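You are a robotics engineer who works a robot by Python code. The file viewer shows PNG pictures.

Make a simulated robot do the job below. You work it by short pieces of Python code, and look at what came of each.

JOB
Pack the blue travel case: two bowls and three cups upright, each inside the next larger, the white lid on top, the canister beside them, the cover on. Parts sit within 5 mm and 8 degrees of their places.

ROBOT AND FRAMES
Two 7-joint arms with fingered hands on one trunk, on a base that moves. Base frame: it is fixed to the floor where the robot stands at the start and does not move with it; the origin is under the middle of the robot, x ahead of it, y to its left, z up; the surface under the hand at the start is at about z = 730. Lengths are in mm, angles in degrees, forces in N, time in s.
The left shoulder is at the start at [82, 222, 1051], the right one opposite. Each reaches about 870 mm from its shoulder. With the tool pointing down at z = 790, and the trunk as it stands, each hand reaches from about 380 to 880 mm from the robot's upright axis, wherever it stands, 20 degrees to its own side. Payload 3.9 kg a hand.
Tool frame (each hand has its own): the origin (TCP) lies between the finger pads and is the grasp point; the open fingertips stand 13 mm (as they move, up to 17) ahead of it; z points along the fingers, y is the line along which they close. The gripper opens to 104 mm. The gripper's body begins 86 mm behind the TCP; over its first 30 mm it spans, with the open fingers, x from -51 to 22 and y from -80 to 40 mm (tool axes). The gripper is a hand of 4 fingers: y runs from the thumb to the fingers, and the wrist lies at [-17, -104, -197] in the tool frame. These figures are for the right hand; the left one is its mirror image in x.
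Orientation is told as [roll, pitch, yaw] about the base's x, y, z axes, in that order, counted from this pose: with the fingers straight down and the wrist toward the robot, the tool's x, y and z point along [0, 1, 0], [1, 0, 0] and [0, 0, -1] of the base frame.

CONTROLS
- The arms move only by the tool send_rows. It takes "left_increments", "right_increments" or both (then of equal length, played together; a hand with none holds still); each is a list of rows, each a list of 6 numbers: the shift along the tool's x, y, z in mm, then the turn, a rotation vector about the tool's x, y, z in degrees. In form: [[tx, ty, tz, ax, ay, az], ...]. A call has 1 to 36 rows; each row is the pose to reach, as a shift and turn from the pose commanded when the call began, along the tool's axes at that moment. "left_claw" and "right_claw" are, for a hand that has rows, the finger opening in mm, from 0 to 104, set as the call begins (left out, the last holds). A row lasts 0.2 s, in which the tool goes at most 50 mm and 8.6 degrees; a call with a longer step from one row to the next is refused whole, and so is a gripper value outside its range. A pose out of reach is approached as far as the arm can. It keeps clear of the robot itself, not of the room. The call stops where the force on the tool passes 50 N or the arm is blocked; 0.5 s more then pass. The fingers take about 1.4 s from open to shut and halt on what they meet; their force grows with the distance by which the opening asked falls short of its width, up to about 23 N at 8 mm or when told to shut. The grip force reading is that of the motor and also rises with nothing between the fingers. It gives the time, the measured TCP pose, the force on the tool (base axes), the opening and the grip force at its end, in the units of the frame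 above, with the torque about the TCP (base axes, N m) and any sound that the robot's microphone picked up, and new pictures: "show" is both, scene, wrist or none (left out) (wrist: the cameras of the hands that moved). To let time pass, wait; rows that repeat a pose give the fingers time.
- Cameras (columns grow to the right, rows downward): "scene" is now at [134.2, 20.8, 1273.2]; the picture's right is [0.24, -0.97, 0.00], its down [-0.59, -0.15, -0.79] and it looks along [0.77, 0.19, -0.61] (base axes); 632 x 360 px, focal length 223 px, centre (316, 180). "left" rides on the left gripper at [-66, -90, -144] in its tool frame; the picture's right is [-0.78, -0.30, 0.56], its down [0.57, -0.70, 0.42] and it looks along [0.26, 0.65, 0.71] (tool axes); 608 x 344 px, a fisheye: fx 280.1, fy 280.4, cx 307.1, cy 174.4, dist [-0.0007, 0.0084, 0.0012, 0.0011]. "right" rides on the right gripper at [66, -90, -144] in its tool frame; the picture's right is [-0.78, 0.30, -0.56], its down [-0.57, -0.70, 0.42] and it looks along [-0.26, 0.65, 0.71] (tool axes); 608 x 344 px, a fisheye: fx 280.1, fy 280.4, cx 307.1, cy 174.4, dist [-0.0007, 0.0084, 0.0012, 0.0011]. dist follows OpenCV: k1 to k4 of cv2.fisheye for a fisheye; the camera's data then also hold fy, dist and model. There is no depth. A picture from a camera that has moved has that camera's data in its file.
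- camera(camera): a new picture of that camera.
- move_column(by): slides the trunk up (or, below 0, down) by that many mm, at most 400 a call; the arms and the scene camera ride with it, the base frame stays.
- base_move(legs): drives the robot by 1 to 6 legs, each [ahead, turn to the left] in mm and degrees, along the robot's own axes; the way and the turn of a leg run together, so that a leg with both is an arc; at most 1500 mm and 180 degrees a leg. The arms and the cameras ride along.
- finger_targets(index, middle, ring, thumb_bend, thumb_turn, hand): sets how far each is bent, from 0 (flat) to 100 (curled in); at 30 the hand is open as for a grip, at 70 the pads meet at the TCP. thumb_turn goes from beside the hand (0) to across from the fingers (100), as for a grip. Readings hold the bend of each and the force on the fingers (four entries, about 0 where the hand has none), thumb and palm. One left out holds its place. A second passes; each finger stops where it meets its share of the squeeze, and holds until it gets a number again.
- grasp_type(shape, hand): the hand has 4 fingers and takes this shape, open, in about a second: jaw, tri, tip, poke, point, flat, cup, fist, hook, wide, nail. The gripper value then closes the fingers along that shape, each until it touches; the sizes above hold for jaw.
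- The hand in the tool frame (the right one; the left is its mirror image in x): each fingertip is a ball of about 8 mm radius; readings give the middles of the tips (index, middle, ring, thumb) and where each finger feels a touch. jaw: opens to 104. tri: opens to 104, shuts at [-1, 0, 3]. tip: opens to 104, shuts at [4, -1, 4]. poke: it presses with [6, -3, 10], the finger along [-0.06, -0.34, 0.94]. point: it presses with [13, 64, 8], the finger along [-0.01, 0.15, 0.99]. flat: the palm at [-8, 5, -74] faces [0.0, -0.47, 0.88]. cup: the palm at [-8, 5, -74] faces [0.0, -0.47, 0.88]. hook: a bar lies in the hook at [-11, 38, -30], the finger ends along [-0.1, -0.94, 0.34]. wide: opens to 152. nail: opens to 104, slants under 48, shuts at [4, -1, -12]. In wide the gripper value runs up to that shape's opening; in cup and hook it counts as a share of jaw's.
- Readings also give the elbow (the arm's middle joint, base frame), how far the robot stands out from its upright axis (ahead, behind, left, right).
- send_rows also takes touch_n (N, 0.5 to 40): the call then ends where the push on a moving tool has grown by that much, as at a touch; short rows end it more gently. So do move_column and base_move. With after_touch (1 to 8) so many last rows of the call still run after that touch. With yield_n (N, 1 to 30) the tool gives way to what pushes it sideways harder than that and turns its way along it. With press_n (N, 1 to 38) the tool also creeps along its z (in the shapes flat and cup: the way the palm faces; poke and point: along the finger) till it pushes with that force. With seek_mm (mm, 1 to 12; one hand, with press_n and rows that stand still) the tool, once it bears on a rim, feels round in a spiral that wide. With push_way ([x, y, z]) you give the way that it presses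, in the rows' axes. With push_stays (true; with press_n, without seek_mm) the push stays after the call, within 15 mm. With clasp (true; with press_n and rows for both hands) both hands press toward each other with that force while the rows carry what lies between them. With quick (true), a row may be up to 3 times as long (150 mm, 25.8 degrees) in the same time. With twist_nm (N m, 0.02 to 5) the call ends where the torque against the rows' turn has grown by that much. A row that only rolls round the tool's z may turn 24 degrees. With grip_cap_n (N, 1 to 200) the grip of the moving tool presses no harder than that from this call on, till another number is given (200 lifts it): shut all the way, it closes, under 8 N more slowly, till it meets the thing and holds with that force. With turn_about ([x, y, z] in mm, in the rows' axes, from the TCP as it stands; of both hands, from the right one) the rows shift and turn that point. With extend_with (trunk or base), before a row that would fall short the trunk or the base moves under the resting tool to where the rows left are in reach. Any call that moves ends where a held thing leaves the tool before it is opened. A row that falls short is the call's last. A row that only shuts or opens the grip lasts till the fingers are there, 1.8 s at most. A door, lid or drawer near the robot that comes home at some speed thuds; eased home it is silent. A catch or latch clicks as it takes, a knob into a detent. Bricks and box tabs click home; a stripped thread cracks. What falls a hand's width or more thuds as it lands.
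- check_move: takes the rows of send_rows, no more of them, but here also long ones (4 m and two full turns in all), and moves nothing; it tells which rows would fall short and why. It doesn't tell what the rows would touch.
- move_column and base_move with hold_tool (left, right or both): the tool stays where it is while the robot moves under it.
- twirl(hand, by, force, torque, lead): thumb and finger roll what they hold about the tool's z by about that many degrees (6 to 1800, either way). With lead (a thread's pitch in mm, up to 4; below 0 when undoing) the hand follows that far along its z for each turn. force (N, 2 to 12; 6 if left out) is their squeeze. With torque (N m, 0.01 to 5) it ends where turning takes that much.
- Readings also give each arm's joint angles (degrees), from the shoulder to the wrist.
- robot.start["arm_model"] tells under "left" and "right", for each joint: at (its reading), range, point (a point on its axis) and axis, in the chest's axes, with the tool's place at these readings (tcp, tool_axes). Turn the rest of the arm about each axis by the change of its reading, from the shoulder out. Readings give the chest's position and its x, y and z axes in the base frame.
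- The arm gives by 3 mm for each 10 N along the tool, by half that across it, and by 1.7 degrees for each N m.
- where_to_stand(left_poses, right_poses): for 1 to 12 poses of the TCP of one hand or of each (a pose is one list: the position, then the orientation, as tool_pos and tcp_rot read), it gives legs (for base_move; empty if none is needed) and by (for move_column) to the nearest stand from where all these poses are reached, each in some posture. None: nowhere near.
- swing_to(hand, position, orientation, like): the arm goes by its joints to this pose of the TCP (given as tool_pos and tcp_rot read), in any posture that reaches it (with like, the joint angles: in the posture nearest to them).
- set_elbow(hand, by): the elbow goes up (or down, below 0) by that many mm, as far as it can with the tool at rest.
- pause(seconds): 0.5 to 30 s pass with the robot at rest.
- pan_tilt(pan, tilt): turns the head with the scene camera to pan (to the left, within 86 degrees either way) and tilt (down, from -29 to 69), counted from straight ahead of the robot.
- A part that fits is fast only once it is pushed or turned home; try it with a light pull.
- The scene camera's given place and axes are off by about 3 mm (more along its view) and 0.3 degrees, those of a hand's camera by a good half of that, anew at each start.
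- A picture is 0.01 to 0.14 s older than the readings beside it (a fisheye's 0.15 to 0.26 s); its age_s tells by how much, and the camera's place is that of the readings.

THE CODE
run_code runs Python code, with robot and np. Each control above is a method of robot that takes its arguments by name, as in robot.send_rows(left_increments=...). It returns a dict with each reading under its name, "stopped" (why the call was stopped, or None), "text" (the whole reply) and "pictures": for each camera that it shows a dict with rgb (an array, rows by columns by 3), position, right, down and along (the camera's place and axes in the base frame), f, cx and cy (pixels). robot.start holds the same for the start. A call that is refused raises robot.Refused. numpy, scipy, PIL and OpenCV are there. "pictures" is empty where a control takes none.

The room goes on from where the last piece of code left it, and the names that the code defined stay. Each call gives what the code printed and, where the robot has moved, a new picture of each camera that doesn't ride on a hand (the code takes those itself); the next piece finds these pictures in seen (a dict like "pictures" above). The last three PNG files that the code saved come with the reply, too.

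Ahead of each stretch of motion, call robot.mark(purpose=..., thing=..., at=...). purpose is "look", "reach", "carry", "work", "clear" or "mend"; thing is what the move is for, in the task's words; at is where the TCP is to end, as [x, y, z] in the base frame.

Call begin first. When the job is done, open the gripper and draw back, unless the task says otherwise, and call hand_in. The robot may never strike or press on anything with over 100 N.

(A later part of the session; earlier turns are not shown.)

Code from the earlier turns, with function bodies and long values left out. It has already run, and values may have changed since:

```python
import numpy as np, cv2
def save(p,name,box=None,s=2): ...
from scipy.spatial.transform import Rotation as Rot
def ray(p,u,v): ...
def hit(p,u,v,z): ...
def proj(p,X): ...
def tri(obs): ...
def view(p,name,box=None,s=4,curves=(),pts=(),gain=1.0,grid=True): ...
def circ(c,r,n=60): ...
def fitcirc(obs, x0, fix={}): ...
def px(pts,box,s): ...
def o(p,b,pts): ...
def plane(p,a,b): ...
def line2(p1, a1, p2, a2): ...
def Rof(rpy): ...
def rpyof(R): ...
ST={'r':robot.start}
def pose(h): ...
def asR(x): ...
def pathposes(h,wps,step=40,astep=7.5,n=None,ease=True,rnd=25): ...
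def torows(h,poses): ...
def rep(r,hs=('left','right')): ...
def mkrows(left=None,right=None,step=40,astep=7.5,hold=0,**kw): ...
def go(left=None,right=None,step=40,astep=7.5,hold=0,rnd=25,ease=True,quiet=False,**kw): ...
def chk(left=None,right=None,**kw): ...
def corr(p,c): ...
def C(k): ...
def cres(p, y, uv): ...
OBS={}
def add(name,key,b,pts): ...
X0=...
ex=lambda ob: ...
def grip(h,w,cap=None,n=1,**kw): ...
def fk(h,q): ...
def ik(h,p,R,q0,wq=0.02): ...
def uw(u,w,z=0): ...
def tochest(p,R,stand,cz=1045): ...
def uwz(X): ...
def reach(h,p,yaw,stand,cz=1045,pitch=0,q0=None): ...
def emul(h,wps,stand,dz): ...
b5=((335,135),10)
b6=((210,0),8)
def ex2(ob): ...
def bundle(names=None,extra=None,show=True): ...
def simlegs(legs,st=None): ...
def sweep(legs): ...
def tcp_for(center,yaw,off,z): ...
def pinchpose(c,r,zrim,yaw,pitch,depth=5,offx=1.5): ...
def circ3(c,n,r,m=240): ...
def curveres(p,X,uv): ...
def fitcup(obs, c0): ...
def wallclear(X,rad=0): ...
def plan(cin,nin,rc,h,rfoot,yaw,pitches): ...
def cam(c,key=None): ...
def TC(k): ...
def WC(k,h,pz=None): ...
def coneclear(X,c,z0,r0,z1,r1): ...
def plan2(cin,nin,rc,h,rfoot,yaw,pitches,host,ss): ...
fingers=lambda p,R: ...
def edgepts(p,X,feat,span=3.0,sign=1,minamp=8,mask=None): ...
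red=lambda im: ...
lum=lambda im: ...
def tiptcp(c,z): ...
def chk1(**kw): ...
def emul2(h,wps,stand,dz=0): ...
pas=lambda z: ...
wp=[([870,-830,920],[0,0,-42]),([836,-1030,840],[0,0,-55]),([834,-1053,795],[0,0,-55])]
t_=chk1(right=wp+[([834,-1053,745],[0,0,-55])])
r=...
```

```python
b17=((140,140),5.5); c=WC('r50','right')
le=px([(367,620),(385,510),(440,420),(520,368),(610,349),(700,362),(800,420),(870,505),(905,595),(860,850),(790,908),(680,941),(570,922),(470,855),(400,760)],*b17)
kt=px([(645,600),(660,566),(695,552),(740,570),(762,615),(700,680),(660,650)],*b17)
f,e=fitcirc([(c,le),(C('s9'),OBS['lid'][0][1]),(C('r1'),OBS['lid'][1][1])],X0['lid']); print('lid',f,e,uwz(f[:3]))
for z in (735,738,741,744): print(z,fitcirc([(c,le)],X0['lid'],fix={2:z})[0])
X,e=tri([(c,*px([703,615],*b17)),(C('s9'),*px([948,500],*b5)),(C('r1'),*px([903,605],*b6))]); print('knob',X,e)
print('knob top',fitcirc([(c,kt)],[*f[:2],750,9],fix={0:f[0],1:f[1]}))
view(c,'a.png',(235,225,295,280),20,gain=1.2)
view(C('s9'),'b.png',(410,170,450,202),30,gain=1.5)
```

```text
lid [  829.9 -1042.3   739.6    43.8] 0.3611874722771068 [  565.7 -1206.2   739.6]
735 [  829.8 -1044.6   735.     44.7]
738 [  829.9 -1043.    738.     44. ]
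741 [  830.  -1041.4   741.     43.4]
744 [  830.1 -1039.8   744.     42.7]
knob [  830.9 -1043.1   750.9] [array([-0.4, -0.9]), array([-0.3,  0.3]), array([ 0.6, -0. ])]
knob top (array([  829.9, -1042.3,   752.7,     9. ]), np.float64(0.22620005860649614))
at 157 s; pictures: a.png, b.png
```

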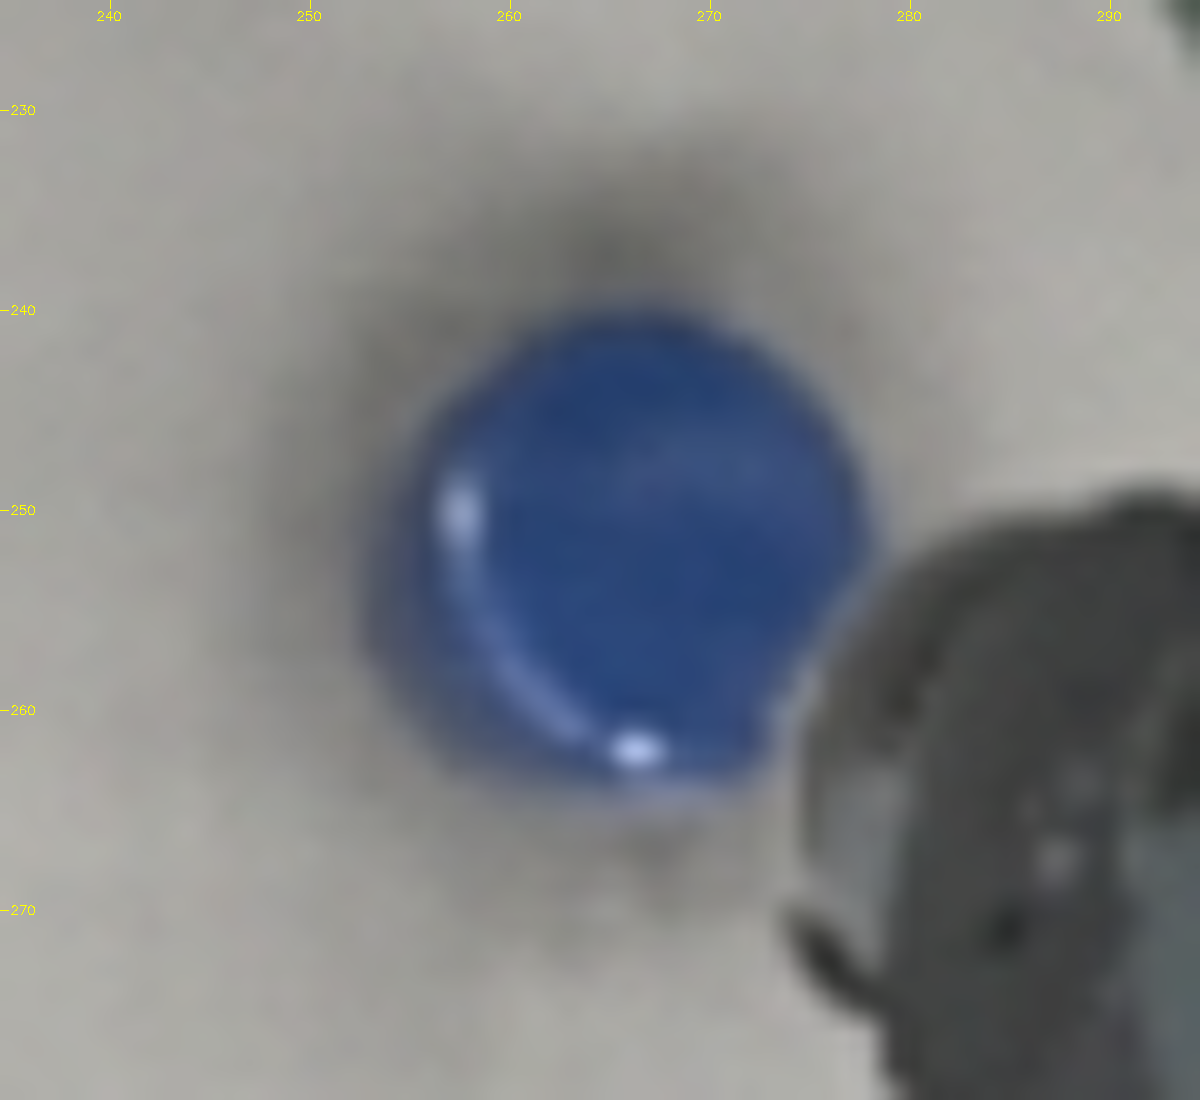

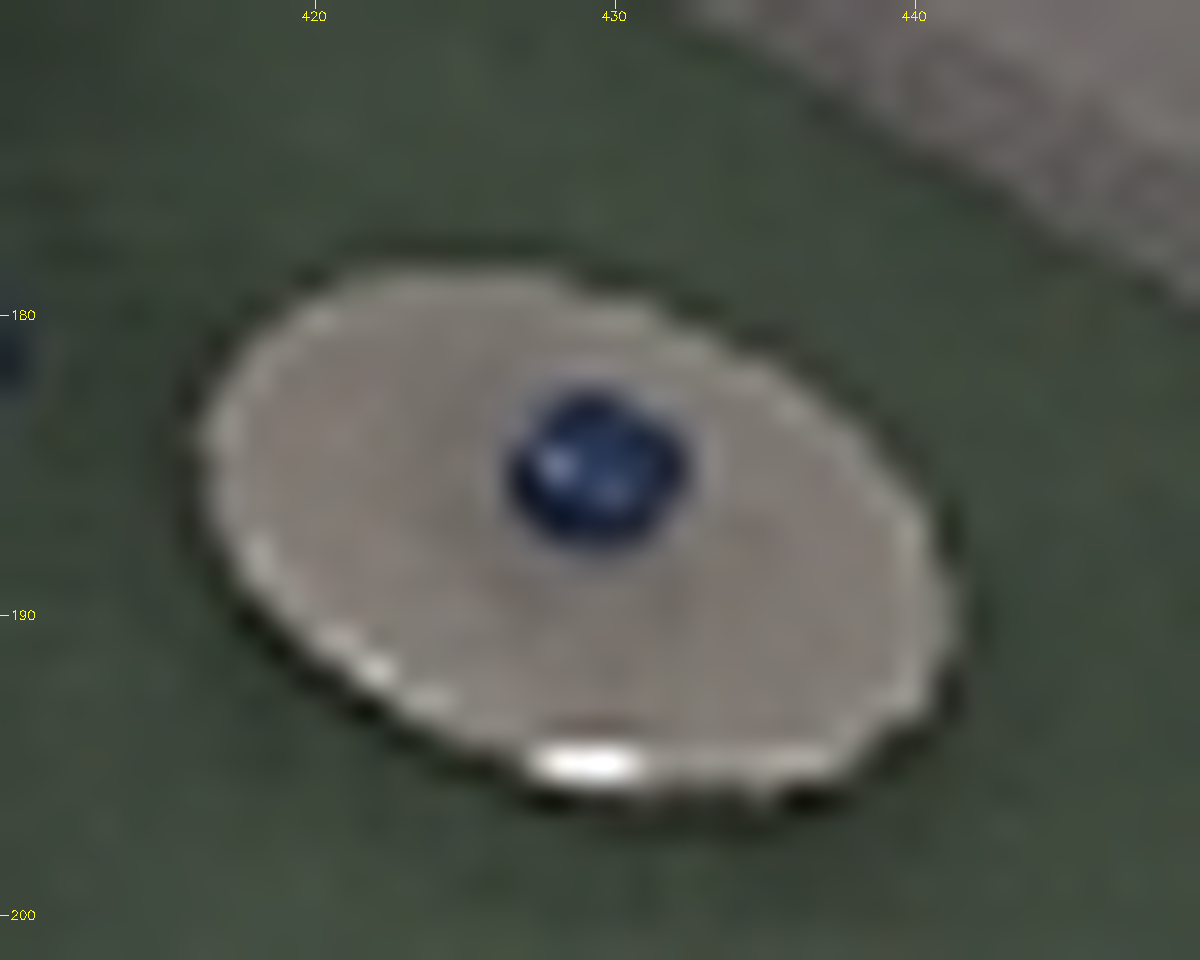

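```python
R_=Rof([0,0,-55]); t=np.array([830,-1042.3,0])-R_@np.array([-0.8,1,0]); print(t)
wp=[(t+[0,0,775],[0,0,-55]),(t+[0,0,761],[0,0,-55])]
print(chk1(right=wp+[(t+[0,0,748],[0,0,-55])]))
r=go(right=wp,step=12,rnd=10,right_claw=28,hold=1)
cam('right','r51')
view(WC('r51','right'),'a.png',(180,140,380,330),6,gain=1.3,curves=[circ([829.9,-1042.3,739.6],43.8),circ([829.9,-1042.3,752.7],9)])
```

```text
[  830.1 -1041.      0. ]
every row is in reach
t 157.9 stopped: None
  right [830.3, -1041.7, 761.7] [0.0, 0.2, -55.0] F [-0.8, -0.3, 0.9] w 26.6 ff [0.1, 0.0, 0.0, 0.1, 0.0, 0.1] 
    tips [[9.5, 22.0, 4.1], [-10.7, 22.6, 4.7], [-30.2, -6.5, -53.9], [0.9, -21.7, 3.1]] J [31.4, 107.3, -107.8, 62.0, -49.9, 12.8, -139.6] elb [550.6, -827.1, 1196.8]
   ["right joints allow a turn about the tool's z of: [0.0, 0.0]"]
at 158 s; pictures: scene, a.png
```

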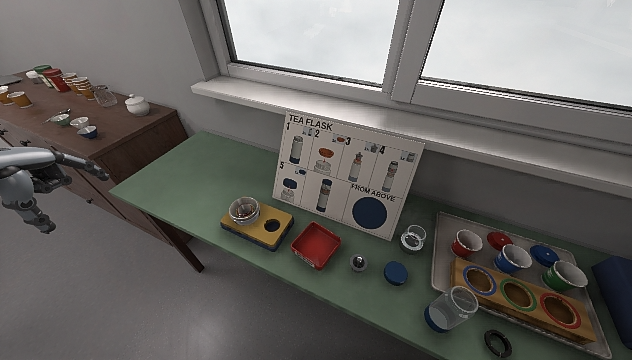

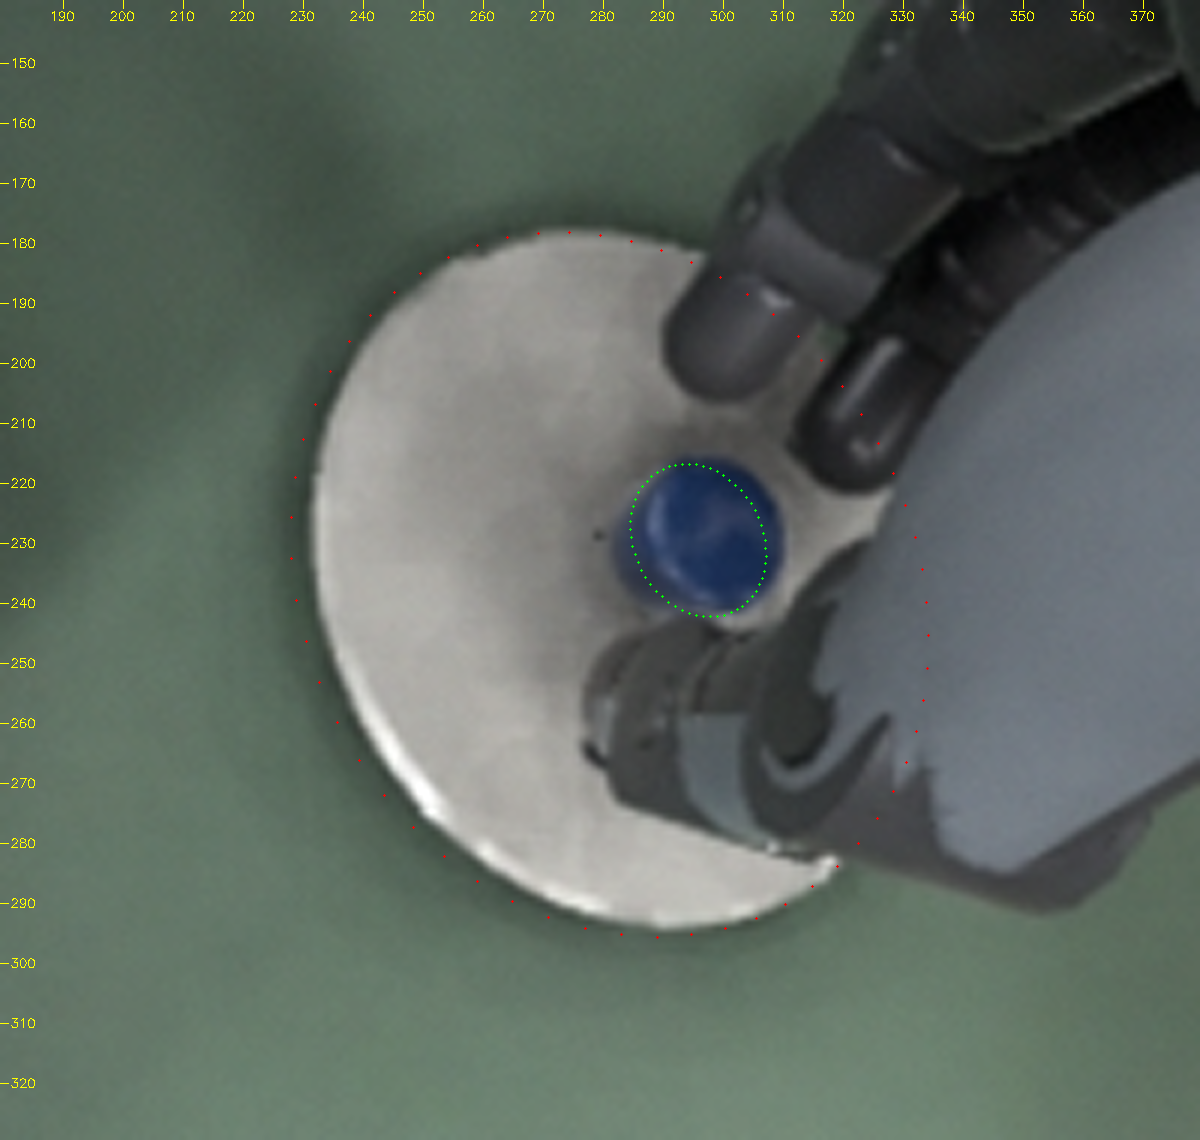

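```python
p0,Rh=pose('right'); t=p0+Rh@np.array([-1.7,0,0]); 
r=go(right=[(t+[0,0,-3],Rh),(t+[0,0,-16],Rh)],step=2,touch_n=2,ease=False,rnd=0)
r=grip('right',0,9)
cam('right','r52')
view(WC('r52','right'),'a.png',(180,140,380,330),6,gain=1.3)
```

```text
t 160.0 stopped: stopped in row 8 (right hand): the force on the tool changed by as much as was asked; the commanded pose now lies on the row's line, as far along as the tool got
  right [828.5, -1042.6, 753.9] [0.0, 0.1, -55.0] F [-1.4, -0.1, 0.6] w 27.2 ff [0.6, 0.1, 0.0, 0.0, 0.0, 0.0] 
    tips [[9.2, 21.0, 3.6], [-10.7, 22.6, 4.7], [-30.2, -6.5, -53.9], [-0.1, -23.0, 3.1]] J [29.9, 105.9, -107.8, 61.1, -47.3, 11.6, -141.2] elb [548.6, -828.2, 1190.0]
   ['right_touch: [[14.2, 21.7, 12.6], -, -, -]', "right joints allow a turn about the tool's z of: [0.0, 0.0]", "stopped in row 8 (right hand): the force on the tool changed by as much as was asked; the commanded pose now lies on the row's line, as far along as the tool got"]
t 162.2 stopped: None
  right [829.1, -1041.7, 753.1] [0.1, 0.1, -55.0] F [-0.3, 0.3, 2.7] w 10.5 ff [7.2, 3.0, 0.0, 0.0, 7.7, 0.0] 
    tips [[7.7, 12.2, 4.2], [-11.0, 11.6, 3.8], [-29.1, -5.6, -63.4], [0.1, -15.3, 3.0]] J [30.0, 106.0, -107.8, 61.3, -47.6, 11.5, -140.8] elb [548.6, -828.2, 1190.0]
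   ['left_mean force: [-0.08, 0.13, 0.06]', 'right_mean force: [0.17, -0.26, 0.86]', 'right_touch: [[6.5, 8.7, 6.7], [-6.8, 6.9, 3.8], -, [-1.0, -8.7, 2.2]]', "right joints allow a turn about the tool's z of: [0.0, 0.0]"]
   grip 8.8 bend [67.0, 67.0, 100.0, 65.0, 100.0]
at 162 s; pictures: scene, a.png
```

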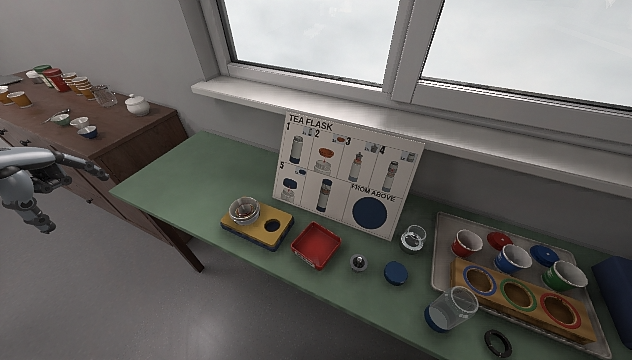

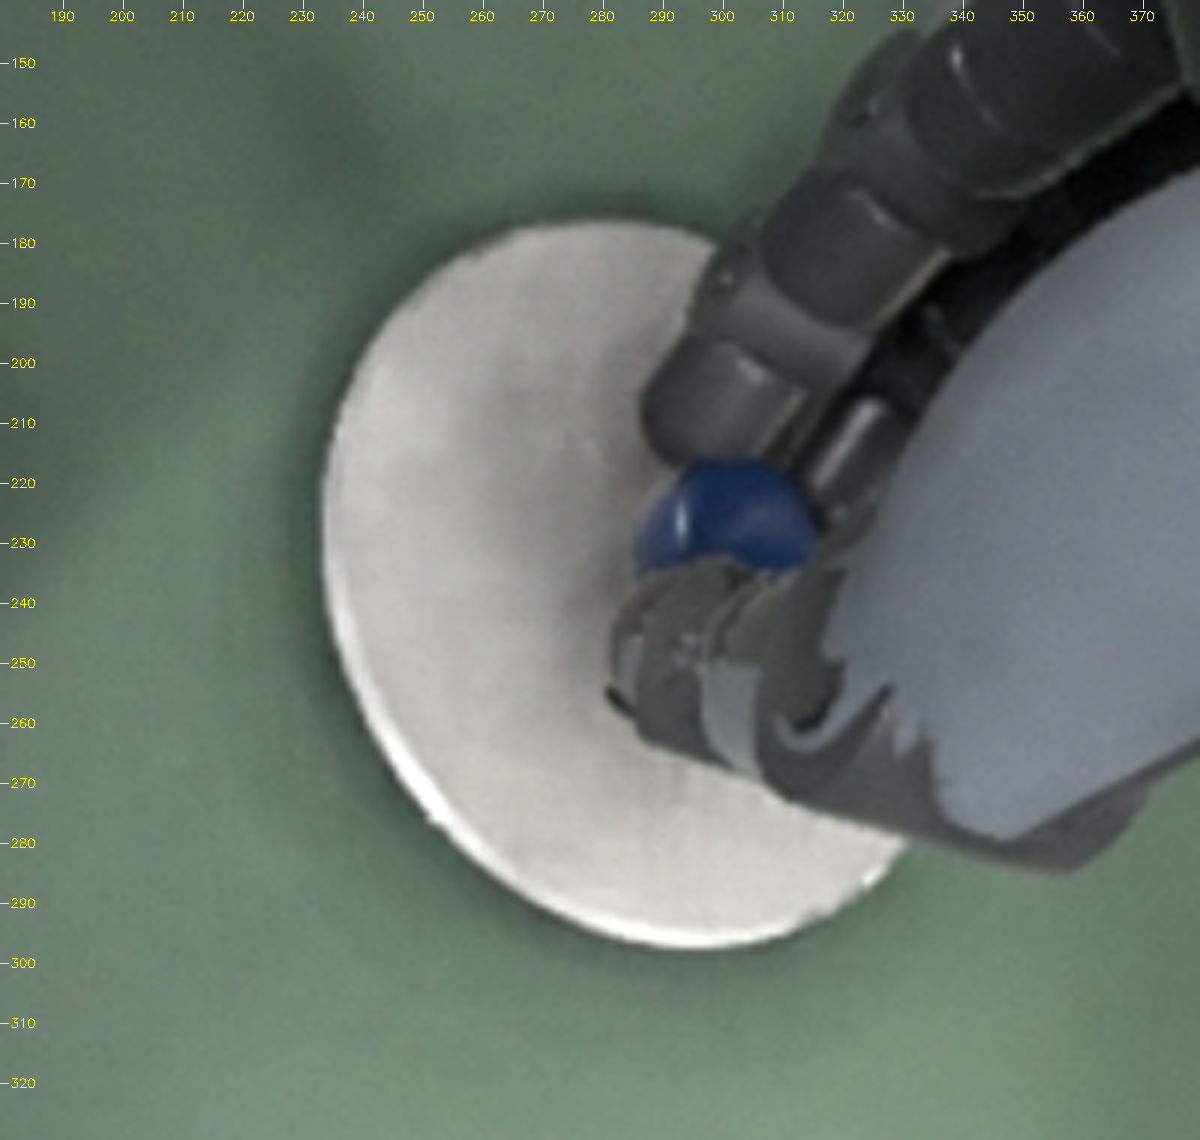

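```python
robot.mark(purpose="carry",thing="white lid",at=[537,86,815])
p0,Rh=pose('right')
r=go(right=[(p0+[0,0,30],Rh)],step=10,hold=1)
cam('right','r53')
view(WC('r53','right'),'a.png',(180,140,380,330),6,gain=1.3)
wp=[([840,-1030,880],[0,0,-52])]+[(uw(690,-880,945),[0,0,-25]),(uw(690,-620,955),[0,0,10]),(uw(630,-380,935),[0,0,42]),([545,50,880],[0,0,70]),([537,86,845],[0,0,72])]
a=mkrows(right=wp,step=45); print(len(a['right_increments']))
```

```text
t 163.6 stopped: None
  right [828.4, -1042.1, 782.8] [0.0, 0.2, -55.0] F [0.7, 0.2, -0.2] w 9.3 ff [4.8, 4.0, 0.1, 0.0, 8.4, 0.0] 
    tips [[7.7, 12.2, 4.2], [-11.0, 11.6, 3.8], [-30.1, -5.4, -63.7], [0.1, -15.3, 3.0]] J [31.8, 110.6, -106.1, 64.0, -51.9, 14.6, -139.5] elb [539.5, -823.9, 1205.9]
   ['right_touch: [[4.5, 7.4, 5.2], [-7.0, 7.0, 4.3], -, [-1.4, -9.0, 3.2]]', "right joints allow a turn about the tool's z of: [0.0, 0.0]"]
31
at 164 s; pictures: scene, a.png
```

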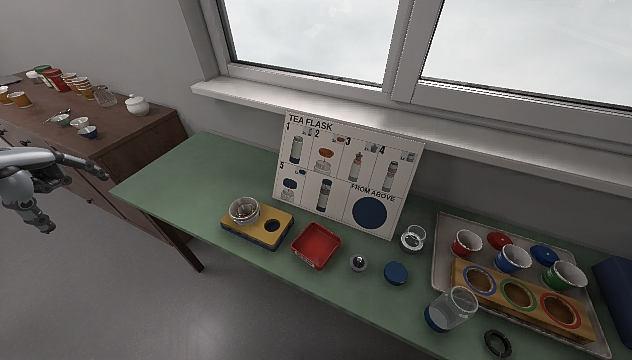

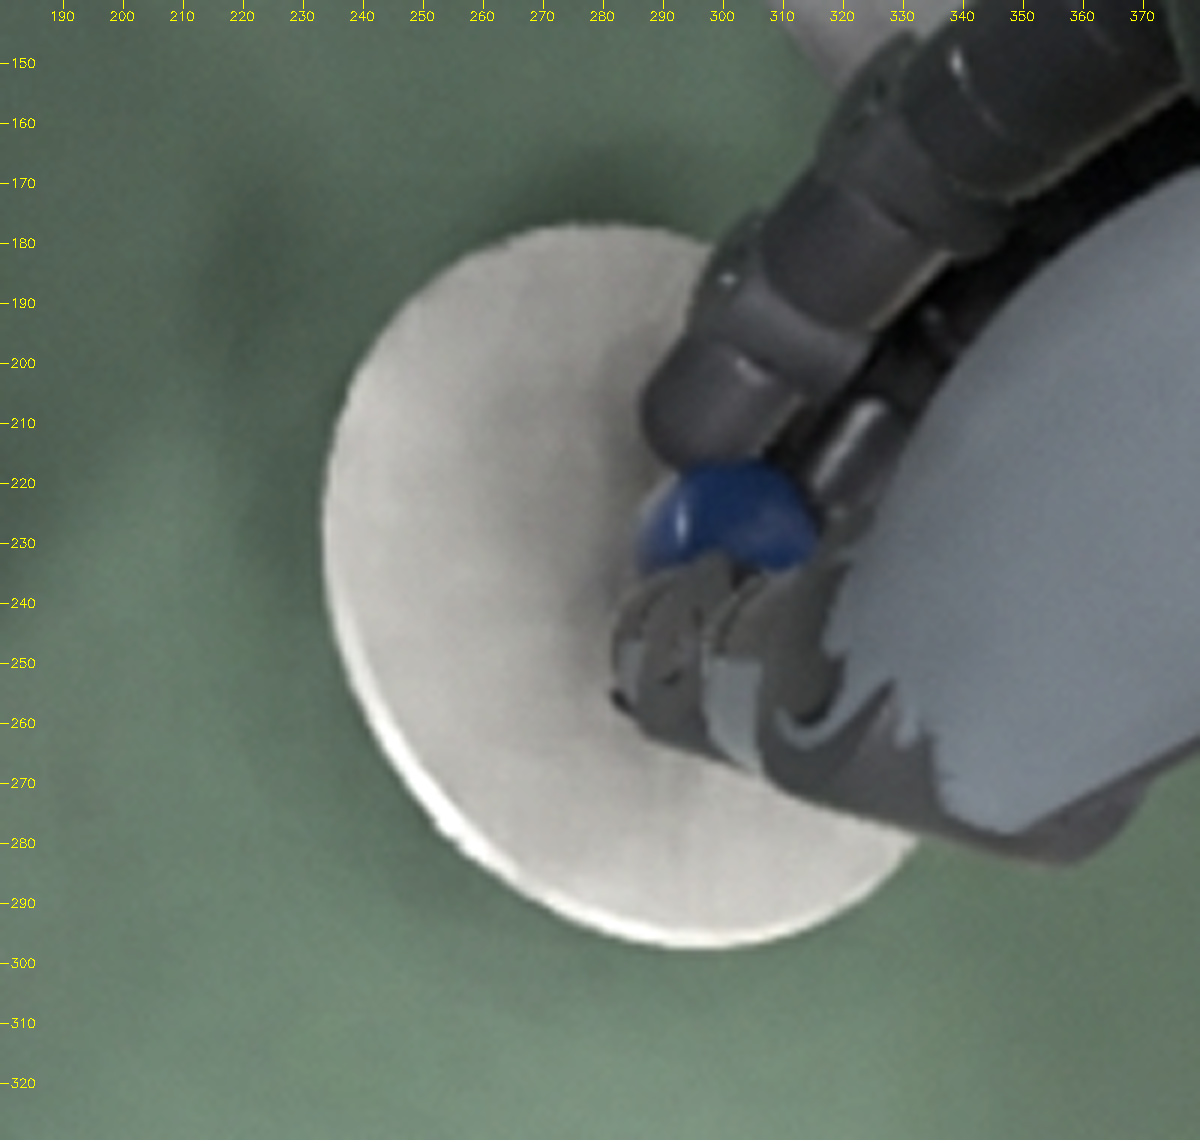

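```python
t_=chk1(right=wp+[([537,86,810],[0,0,72])],step=45); print(t_)
if 'every' in t_:
    r=go(right=wp,step=41,hold=1)
    cam('right','r54'); p0,Rh=pose('right')
    view(WC('r54','right'),'a.png',(160,140,380,344),5.5,gain=1.3,curves=[circ([536.7,86,798],43),circ([536.5,83.7,790.6],46.4),circ(X0['well2'][:3],X0['well2'][3])])
```

```text
every row is in reach
t 170.9 stopped: None
  right [533.7, 85.1, 847.8] [-0.1, -0.1, 72.4] F [-0.4, -0.9, -0.6] w 7.8 ff [6.2, 4.3, 0.1, 0.0, 8.2, 0.0] 
    tips [[7.7, 12.2, 4.2], [-11.0, 11.6, 3.8], [-30.1, -5.4, -63.7], [1.6, -14.3, 3.3]] J [77.8, -1.7, -64.2, 52.8, -127.9, 56.2, -151.3] elb [584.2, -356.7, 1073.9]
   ['right_touch: [[3.6, 8.1, 4.4], [-7.3, 8.6, 4.6], -, [0.3, -8.7, 3.0]]', "right joints allow a turn about the tool's z of: [40.0, -10.0]"]
at 171 s; pictures: scene, a.png
```

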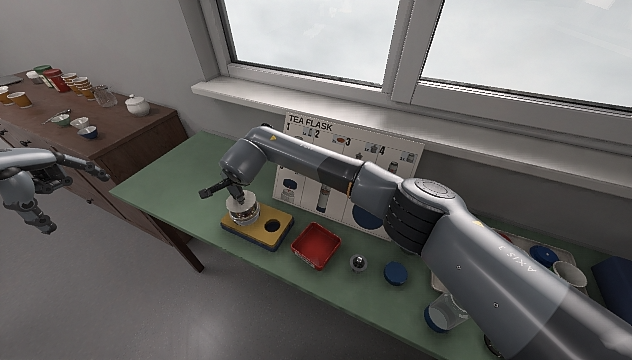

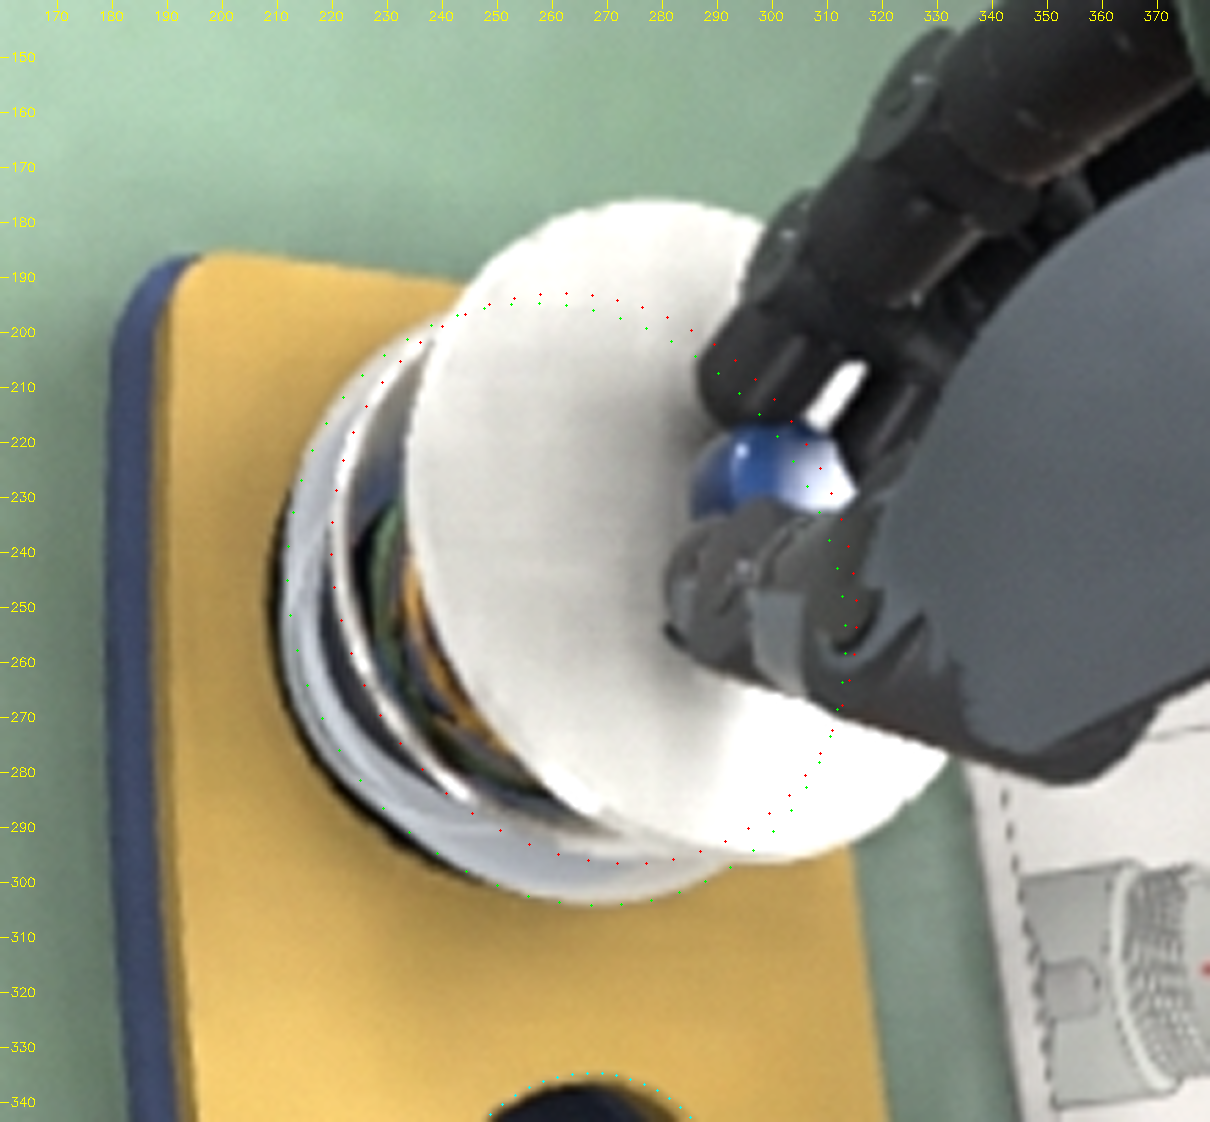

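```python
b18=((160,140),5.5); c=WC('r54','right'); p0,Rh=pose('right')
lf,e=fitcirc([(c,px([(405,480),(420,380),(470,280),(550,220),(650,198),(740,210),(940,772),(870,835),(770,864),(560,785),(480,705),(425,595)],*b18))],[534,85,834,43.8],fix={2:p0[2]-13.5}); print(lf,e,Rh.T@(lf[:3]-p0))
wf,e=fitcirc([(c,px([(420,340),(370,402),(338,480),(330,560),(345,650),(385,725),(445,792),(530,840),(620,859)],*b18))],[537,86,798,43],fix={2:798,3:43}); print(wf,e)
off=lf[:2]-p0[:2]; t=np.r_[(wf[:2]+np.array([536.7,86]))/2-off,0]; print(t)
r=go(right=[(t+[0,0,827],[0,0,72])],step=10,hold=1)
cam('right','r55')
view(WC('r55','right'),'a.png',(180,140,380,330),6,gain=1.1,curves=[circ([*wf[:2],798],43),circ([536.5,83.7,790.6],46.4)])
```

```text
[535.2  84.1 834.3  43.8] 0.39137831103082754 [-1.7 -0.5 13.5]
[536.5  86.2 798.   43. ] 0.39939540991699635
[535.1  87.1   0. ]
t 172.5 stopped: None
  right [534.7, 86.7, 826.0] [0.0, -0.3, 71.8] F [-0.1, 0.4, -0.9] w 8.5 ff [6.1, 5.0, 0.0, 0.0, 8.7, 0.1] 
    tips [[7.7, 12.2, 4.2], [-11.0, 11.6, 3.8], [-30.1, -5.4, -63.7], [0.6, -14.2, 3.1]] J [80.2, -2.1, -71.0, 49.8, -122.9, 51.4, -149.0] elb [581.2, -352.7, 1080.2]
   ['right_touch: [[4.3, 7.3, 4.6], [-8.3, 7.9, 4.0], -, [0.4, -7.9, 3.8]]', "right joints allow a turn about the tool's z of: [30.0, -10.0]"]
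at 173 s; pictures: scene, a.png
```

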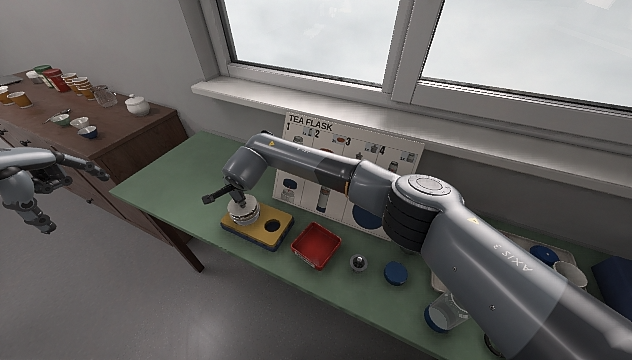

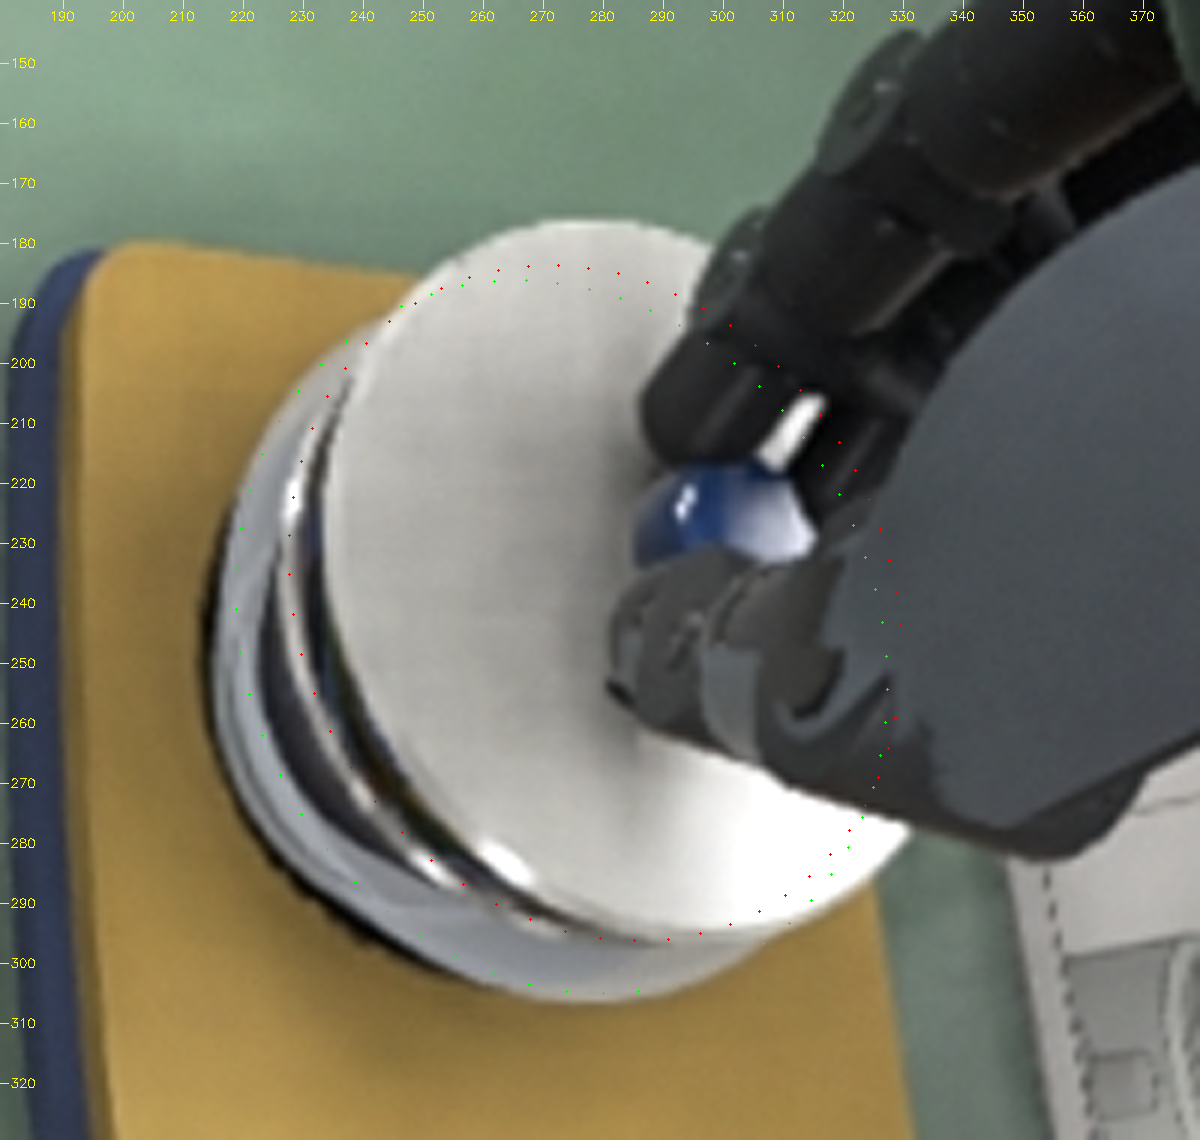

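```python
p0,Rh=pose('right')
r=go(right=[(p0+[-0.8,0.4,-3],Rh),(p0+[-0.8,0.4,-19],Rh)],step=2,touch_n=2.5,ease=False,rnd=0)
cam('right','r56'); cam('scene','s56')
view(WC('r56','right'),'a.png',(180,140,380,330),6,gain=1.1,curves=[circ([*wf[:2],798],43),circ([536.5,83.7,790.6],46.4)])
view(C('s56'),'b.png',(215,180,280,240),16,gain=1.2)
```

```text
t 174.9 stopped: stopped in row 10 (right hand): the force on the tool changed by as much as was asked; the commanded pose now lies on the row's line, as far along as the tool got
  right [535.4, 88.1, 811.8] [-0.1, -0.3, 71.8] F [-0.5, 0.3, 0.0] w 8.6 ff [6.2, 5.5, 0.1, 0.1, 9.0, 0.1] 
    tips [[8.5, 11.5, 4.2], [-11.0, 11.0, 4.4], [-30.1, -5.4, -63.7], [0.6, -14.2, 3.1]] J [85.8, -2.5, -82.4, 47.0, -112.1, 45.0, -146.4] elb [577.6, -341.5, 1101.8]
   ['right_touch: [[4.4, 8.4, 3.9], [-8.0, 8.0, 3.4], -, [-1.2, -7.5, 2.9]]', "right joints allow a turn about the tool's z of: [30.0, -10.0]", "stopped in row 10 (right hand): the force on the tool changed by as much as was asked; the commanded pose now lies on the row's line, as far along as the tool got"]
at 175 s; pictures: scene, a.png, b.png
```

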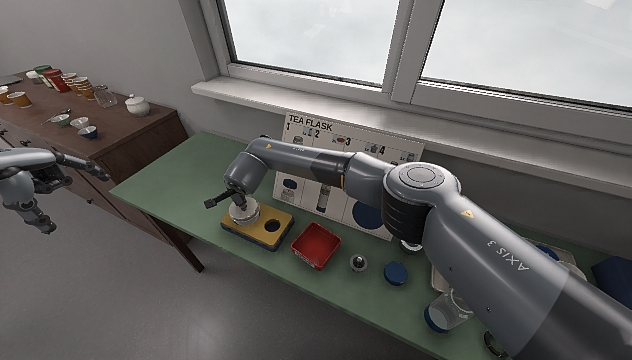

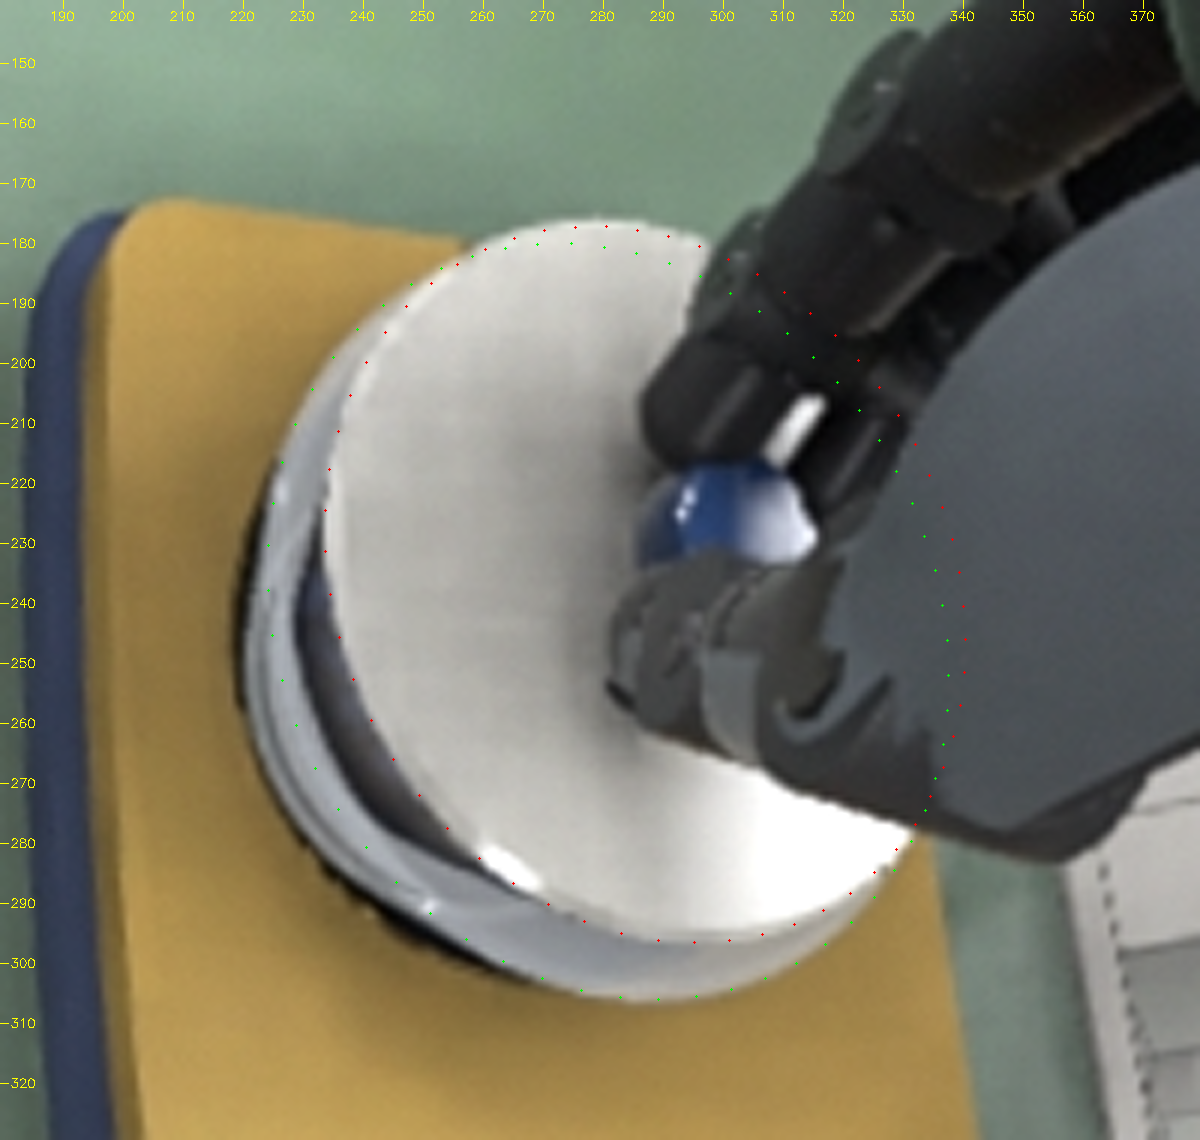

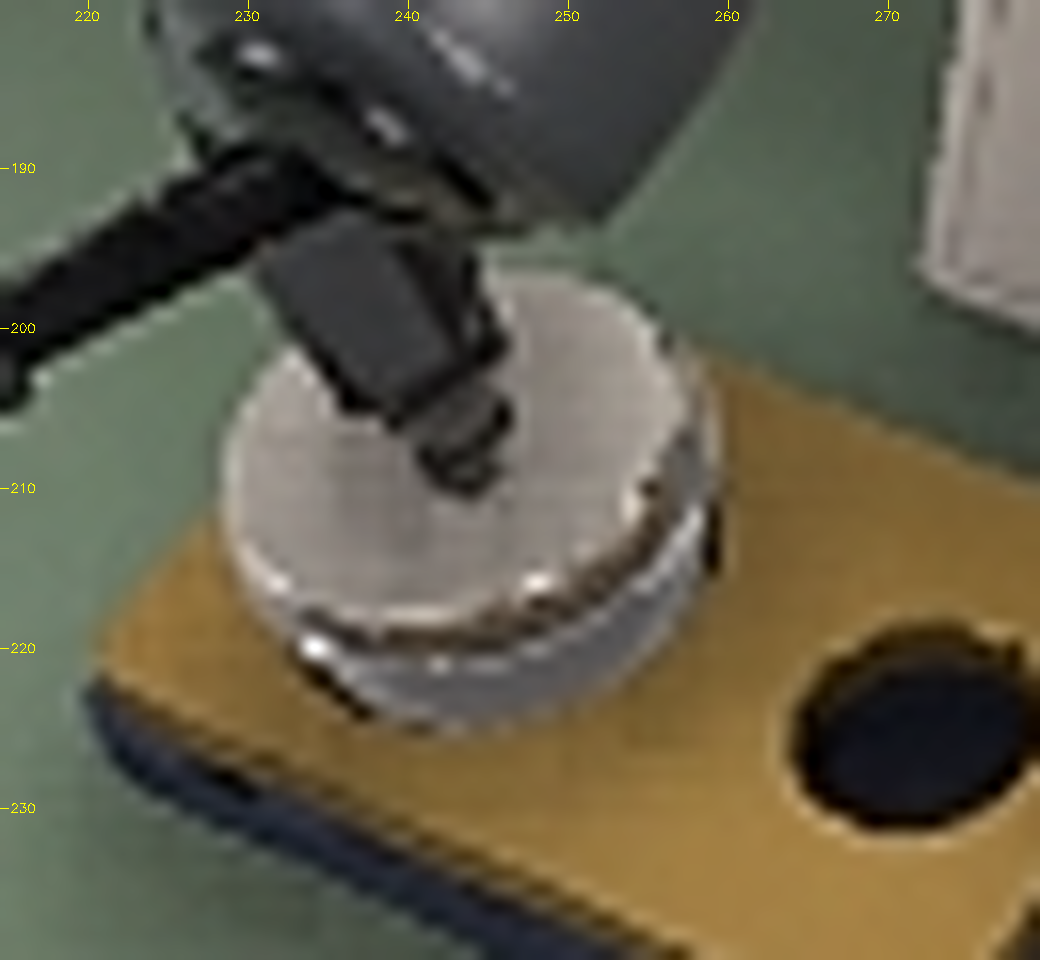

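```python
robot.mark(purpose="clear",thing="white lid",at=[537,86,860])
r=robot.send_rows(right_increments=[[0,0,-0.5,0,0,0],[0,0,-1,0,0,0],[0,0,-1.5,0,0,0],[0,0,-2,0,0,0]],right_claw=32); ST['r']=r; rep(r,['right'])
p0,Rh=pose('right')
r=go(right=[(p0+[3,-3,55],Rh)],step=25)
cam('right','r57')
view(WC('r57','right'),'a.png',(140,140,380,344),5,gain=1.1,curves=[circ([*wf[:2],799],43.8),circ([536.5,83.7,790.6],46.4)])
CAN=np.array([683.5,-841.5,0])
wp=[(uw(620,-300,925),[0,0,48]),(uw(680,-620,940),[0,0,5]),([790,-800,885],[0,0,-42]),(CAN+[8,0,850],[0,0,-57]),(CAN+[0,0,828],[0,0,-57])]
t_=chk1(right=wp+[(CAN+[0,0,775],[0,0,-57])],step=48); print(t_)
```

```text
t 177.1 stopped: None
  right [535.5, 86.2, 814.9] [0.0, -0.3, 71.8] F [-0.1, 1.0, 0.2] w 30.6 ff [0.0, 0.1, 0.1, 0.1, 0.1, 0.0] 
    tips [[8.6, 24.1, 4.5], [-10.9, 24.4, 4.2], [-31.1, -7.1, -54.5], [0.7, -24.6, 3.2]] J [85.9, -2.4, -82.3, 47.1, -112.0, 45.2, -146.4] elb [577.5, -341.6, 1102.5]
   ["right joints allow a turn about the tool's z of: [30.0, -10.0]"]
t 178.3 stopped: None
  right [536.0, 84.3, 868.8] [0.0, -0.3, 71.8] F [-0.3, -0.4, -0.4] w 30.6 ff [0.0, 0.0, 0.0, 0.0, 0.0, 0.0] 
    tips [[8.6, 24.1, 4.5], [-10.9, 24.4, 4.2], [-31.1, -7.1, -54.5], [0.7, -24.6, 3.2]] J [90.5, 2.1, -79.7, 52.9, -109.3, 49.8, -145.8] elb [590.8, -352.4, 1130.2]
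   ["right joints allow a turn about the tool's z of: [30.0, -10.0]"]
every row is in reach
at 178 s; pictures: scene, a.png
```

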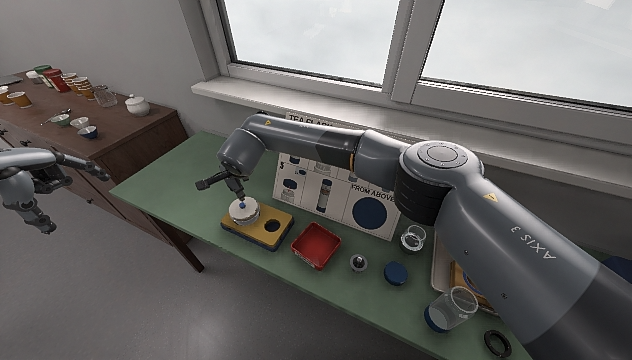

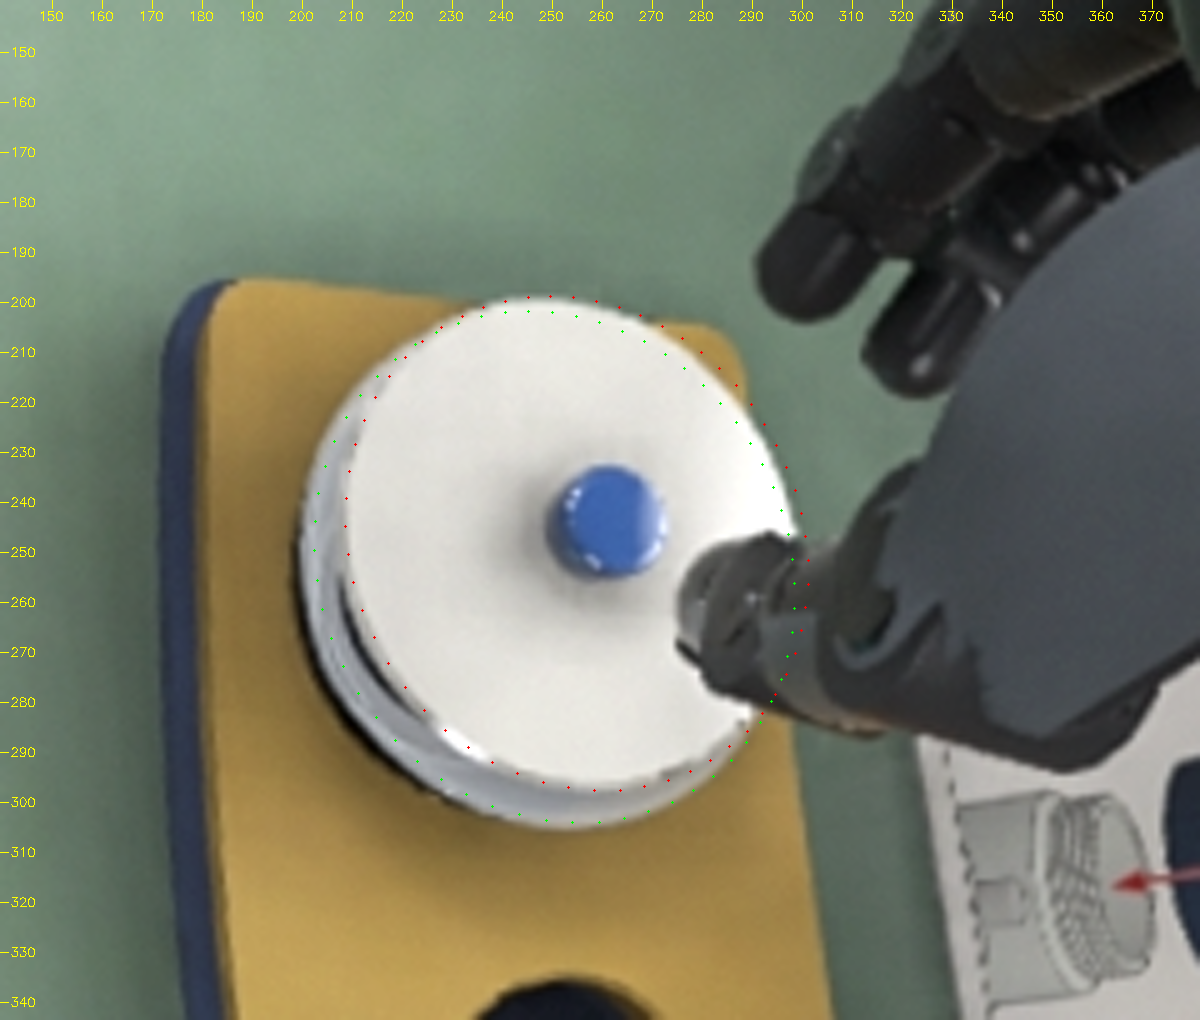

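```python
robot.mark(purpose="reach",thing="canister",at=[684,-842,778])
r=go(right=wp,step=43,right_claw=76,hold=1)
cam('right','r58')
view(WC('r58','right'),'a.png',(160,140,380,344),5.5,gain=1.4,curves=[circ(X0['can'][:3],X0['can'][3]),circ([*X0['can'][:2],731],X0['can'][3])])
```

```text
t 184.3 stopped: None
  right [684.0, -842.7, 832.4] [0.0, -0.2, -57.1] F [0.5, -0.4, -0.6] w 77.8 ff [0.0, 0.0, 0.1, 0.0, 0.0, 0.0] 
    tips [[11.1, 44.7, 4.8], [-10.6, 45.6, 4.6], [-31.1, -7.1, -54.5], [0.3, -46.9, 2.9]] J [52.4, 143.1, -101.6, 127.1, -127.2, 45.8, -69.7] elb [408.6, -824.7, 1294.5]
   ["right joints allow a turn about the tool's z of: [280.0, -180.0]"]
at 184 s; pictures: scene, a.png
```

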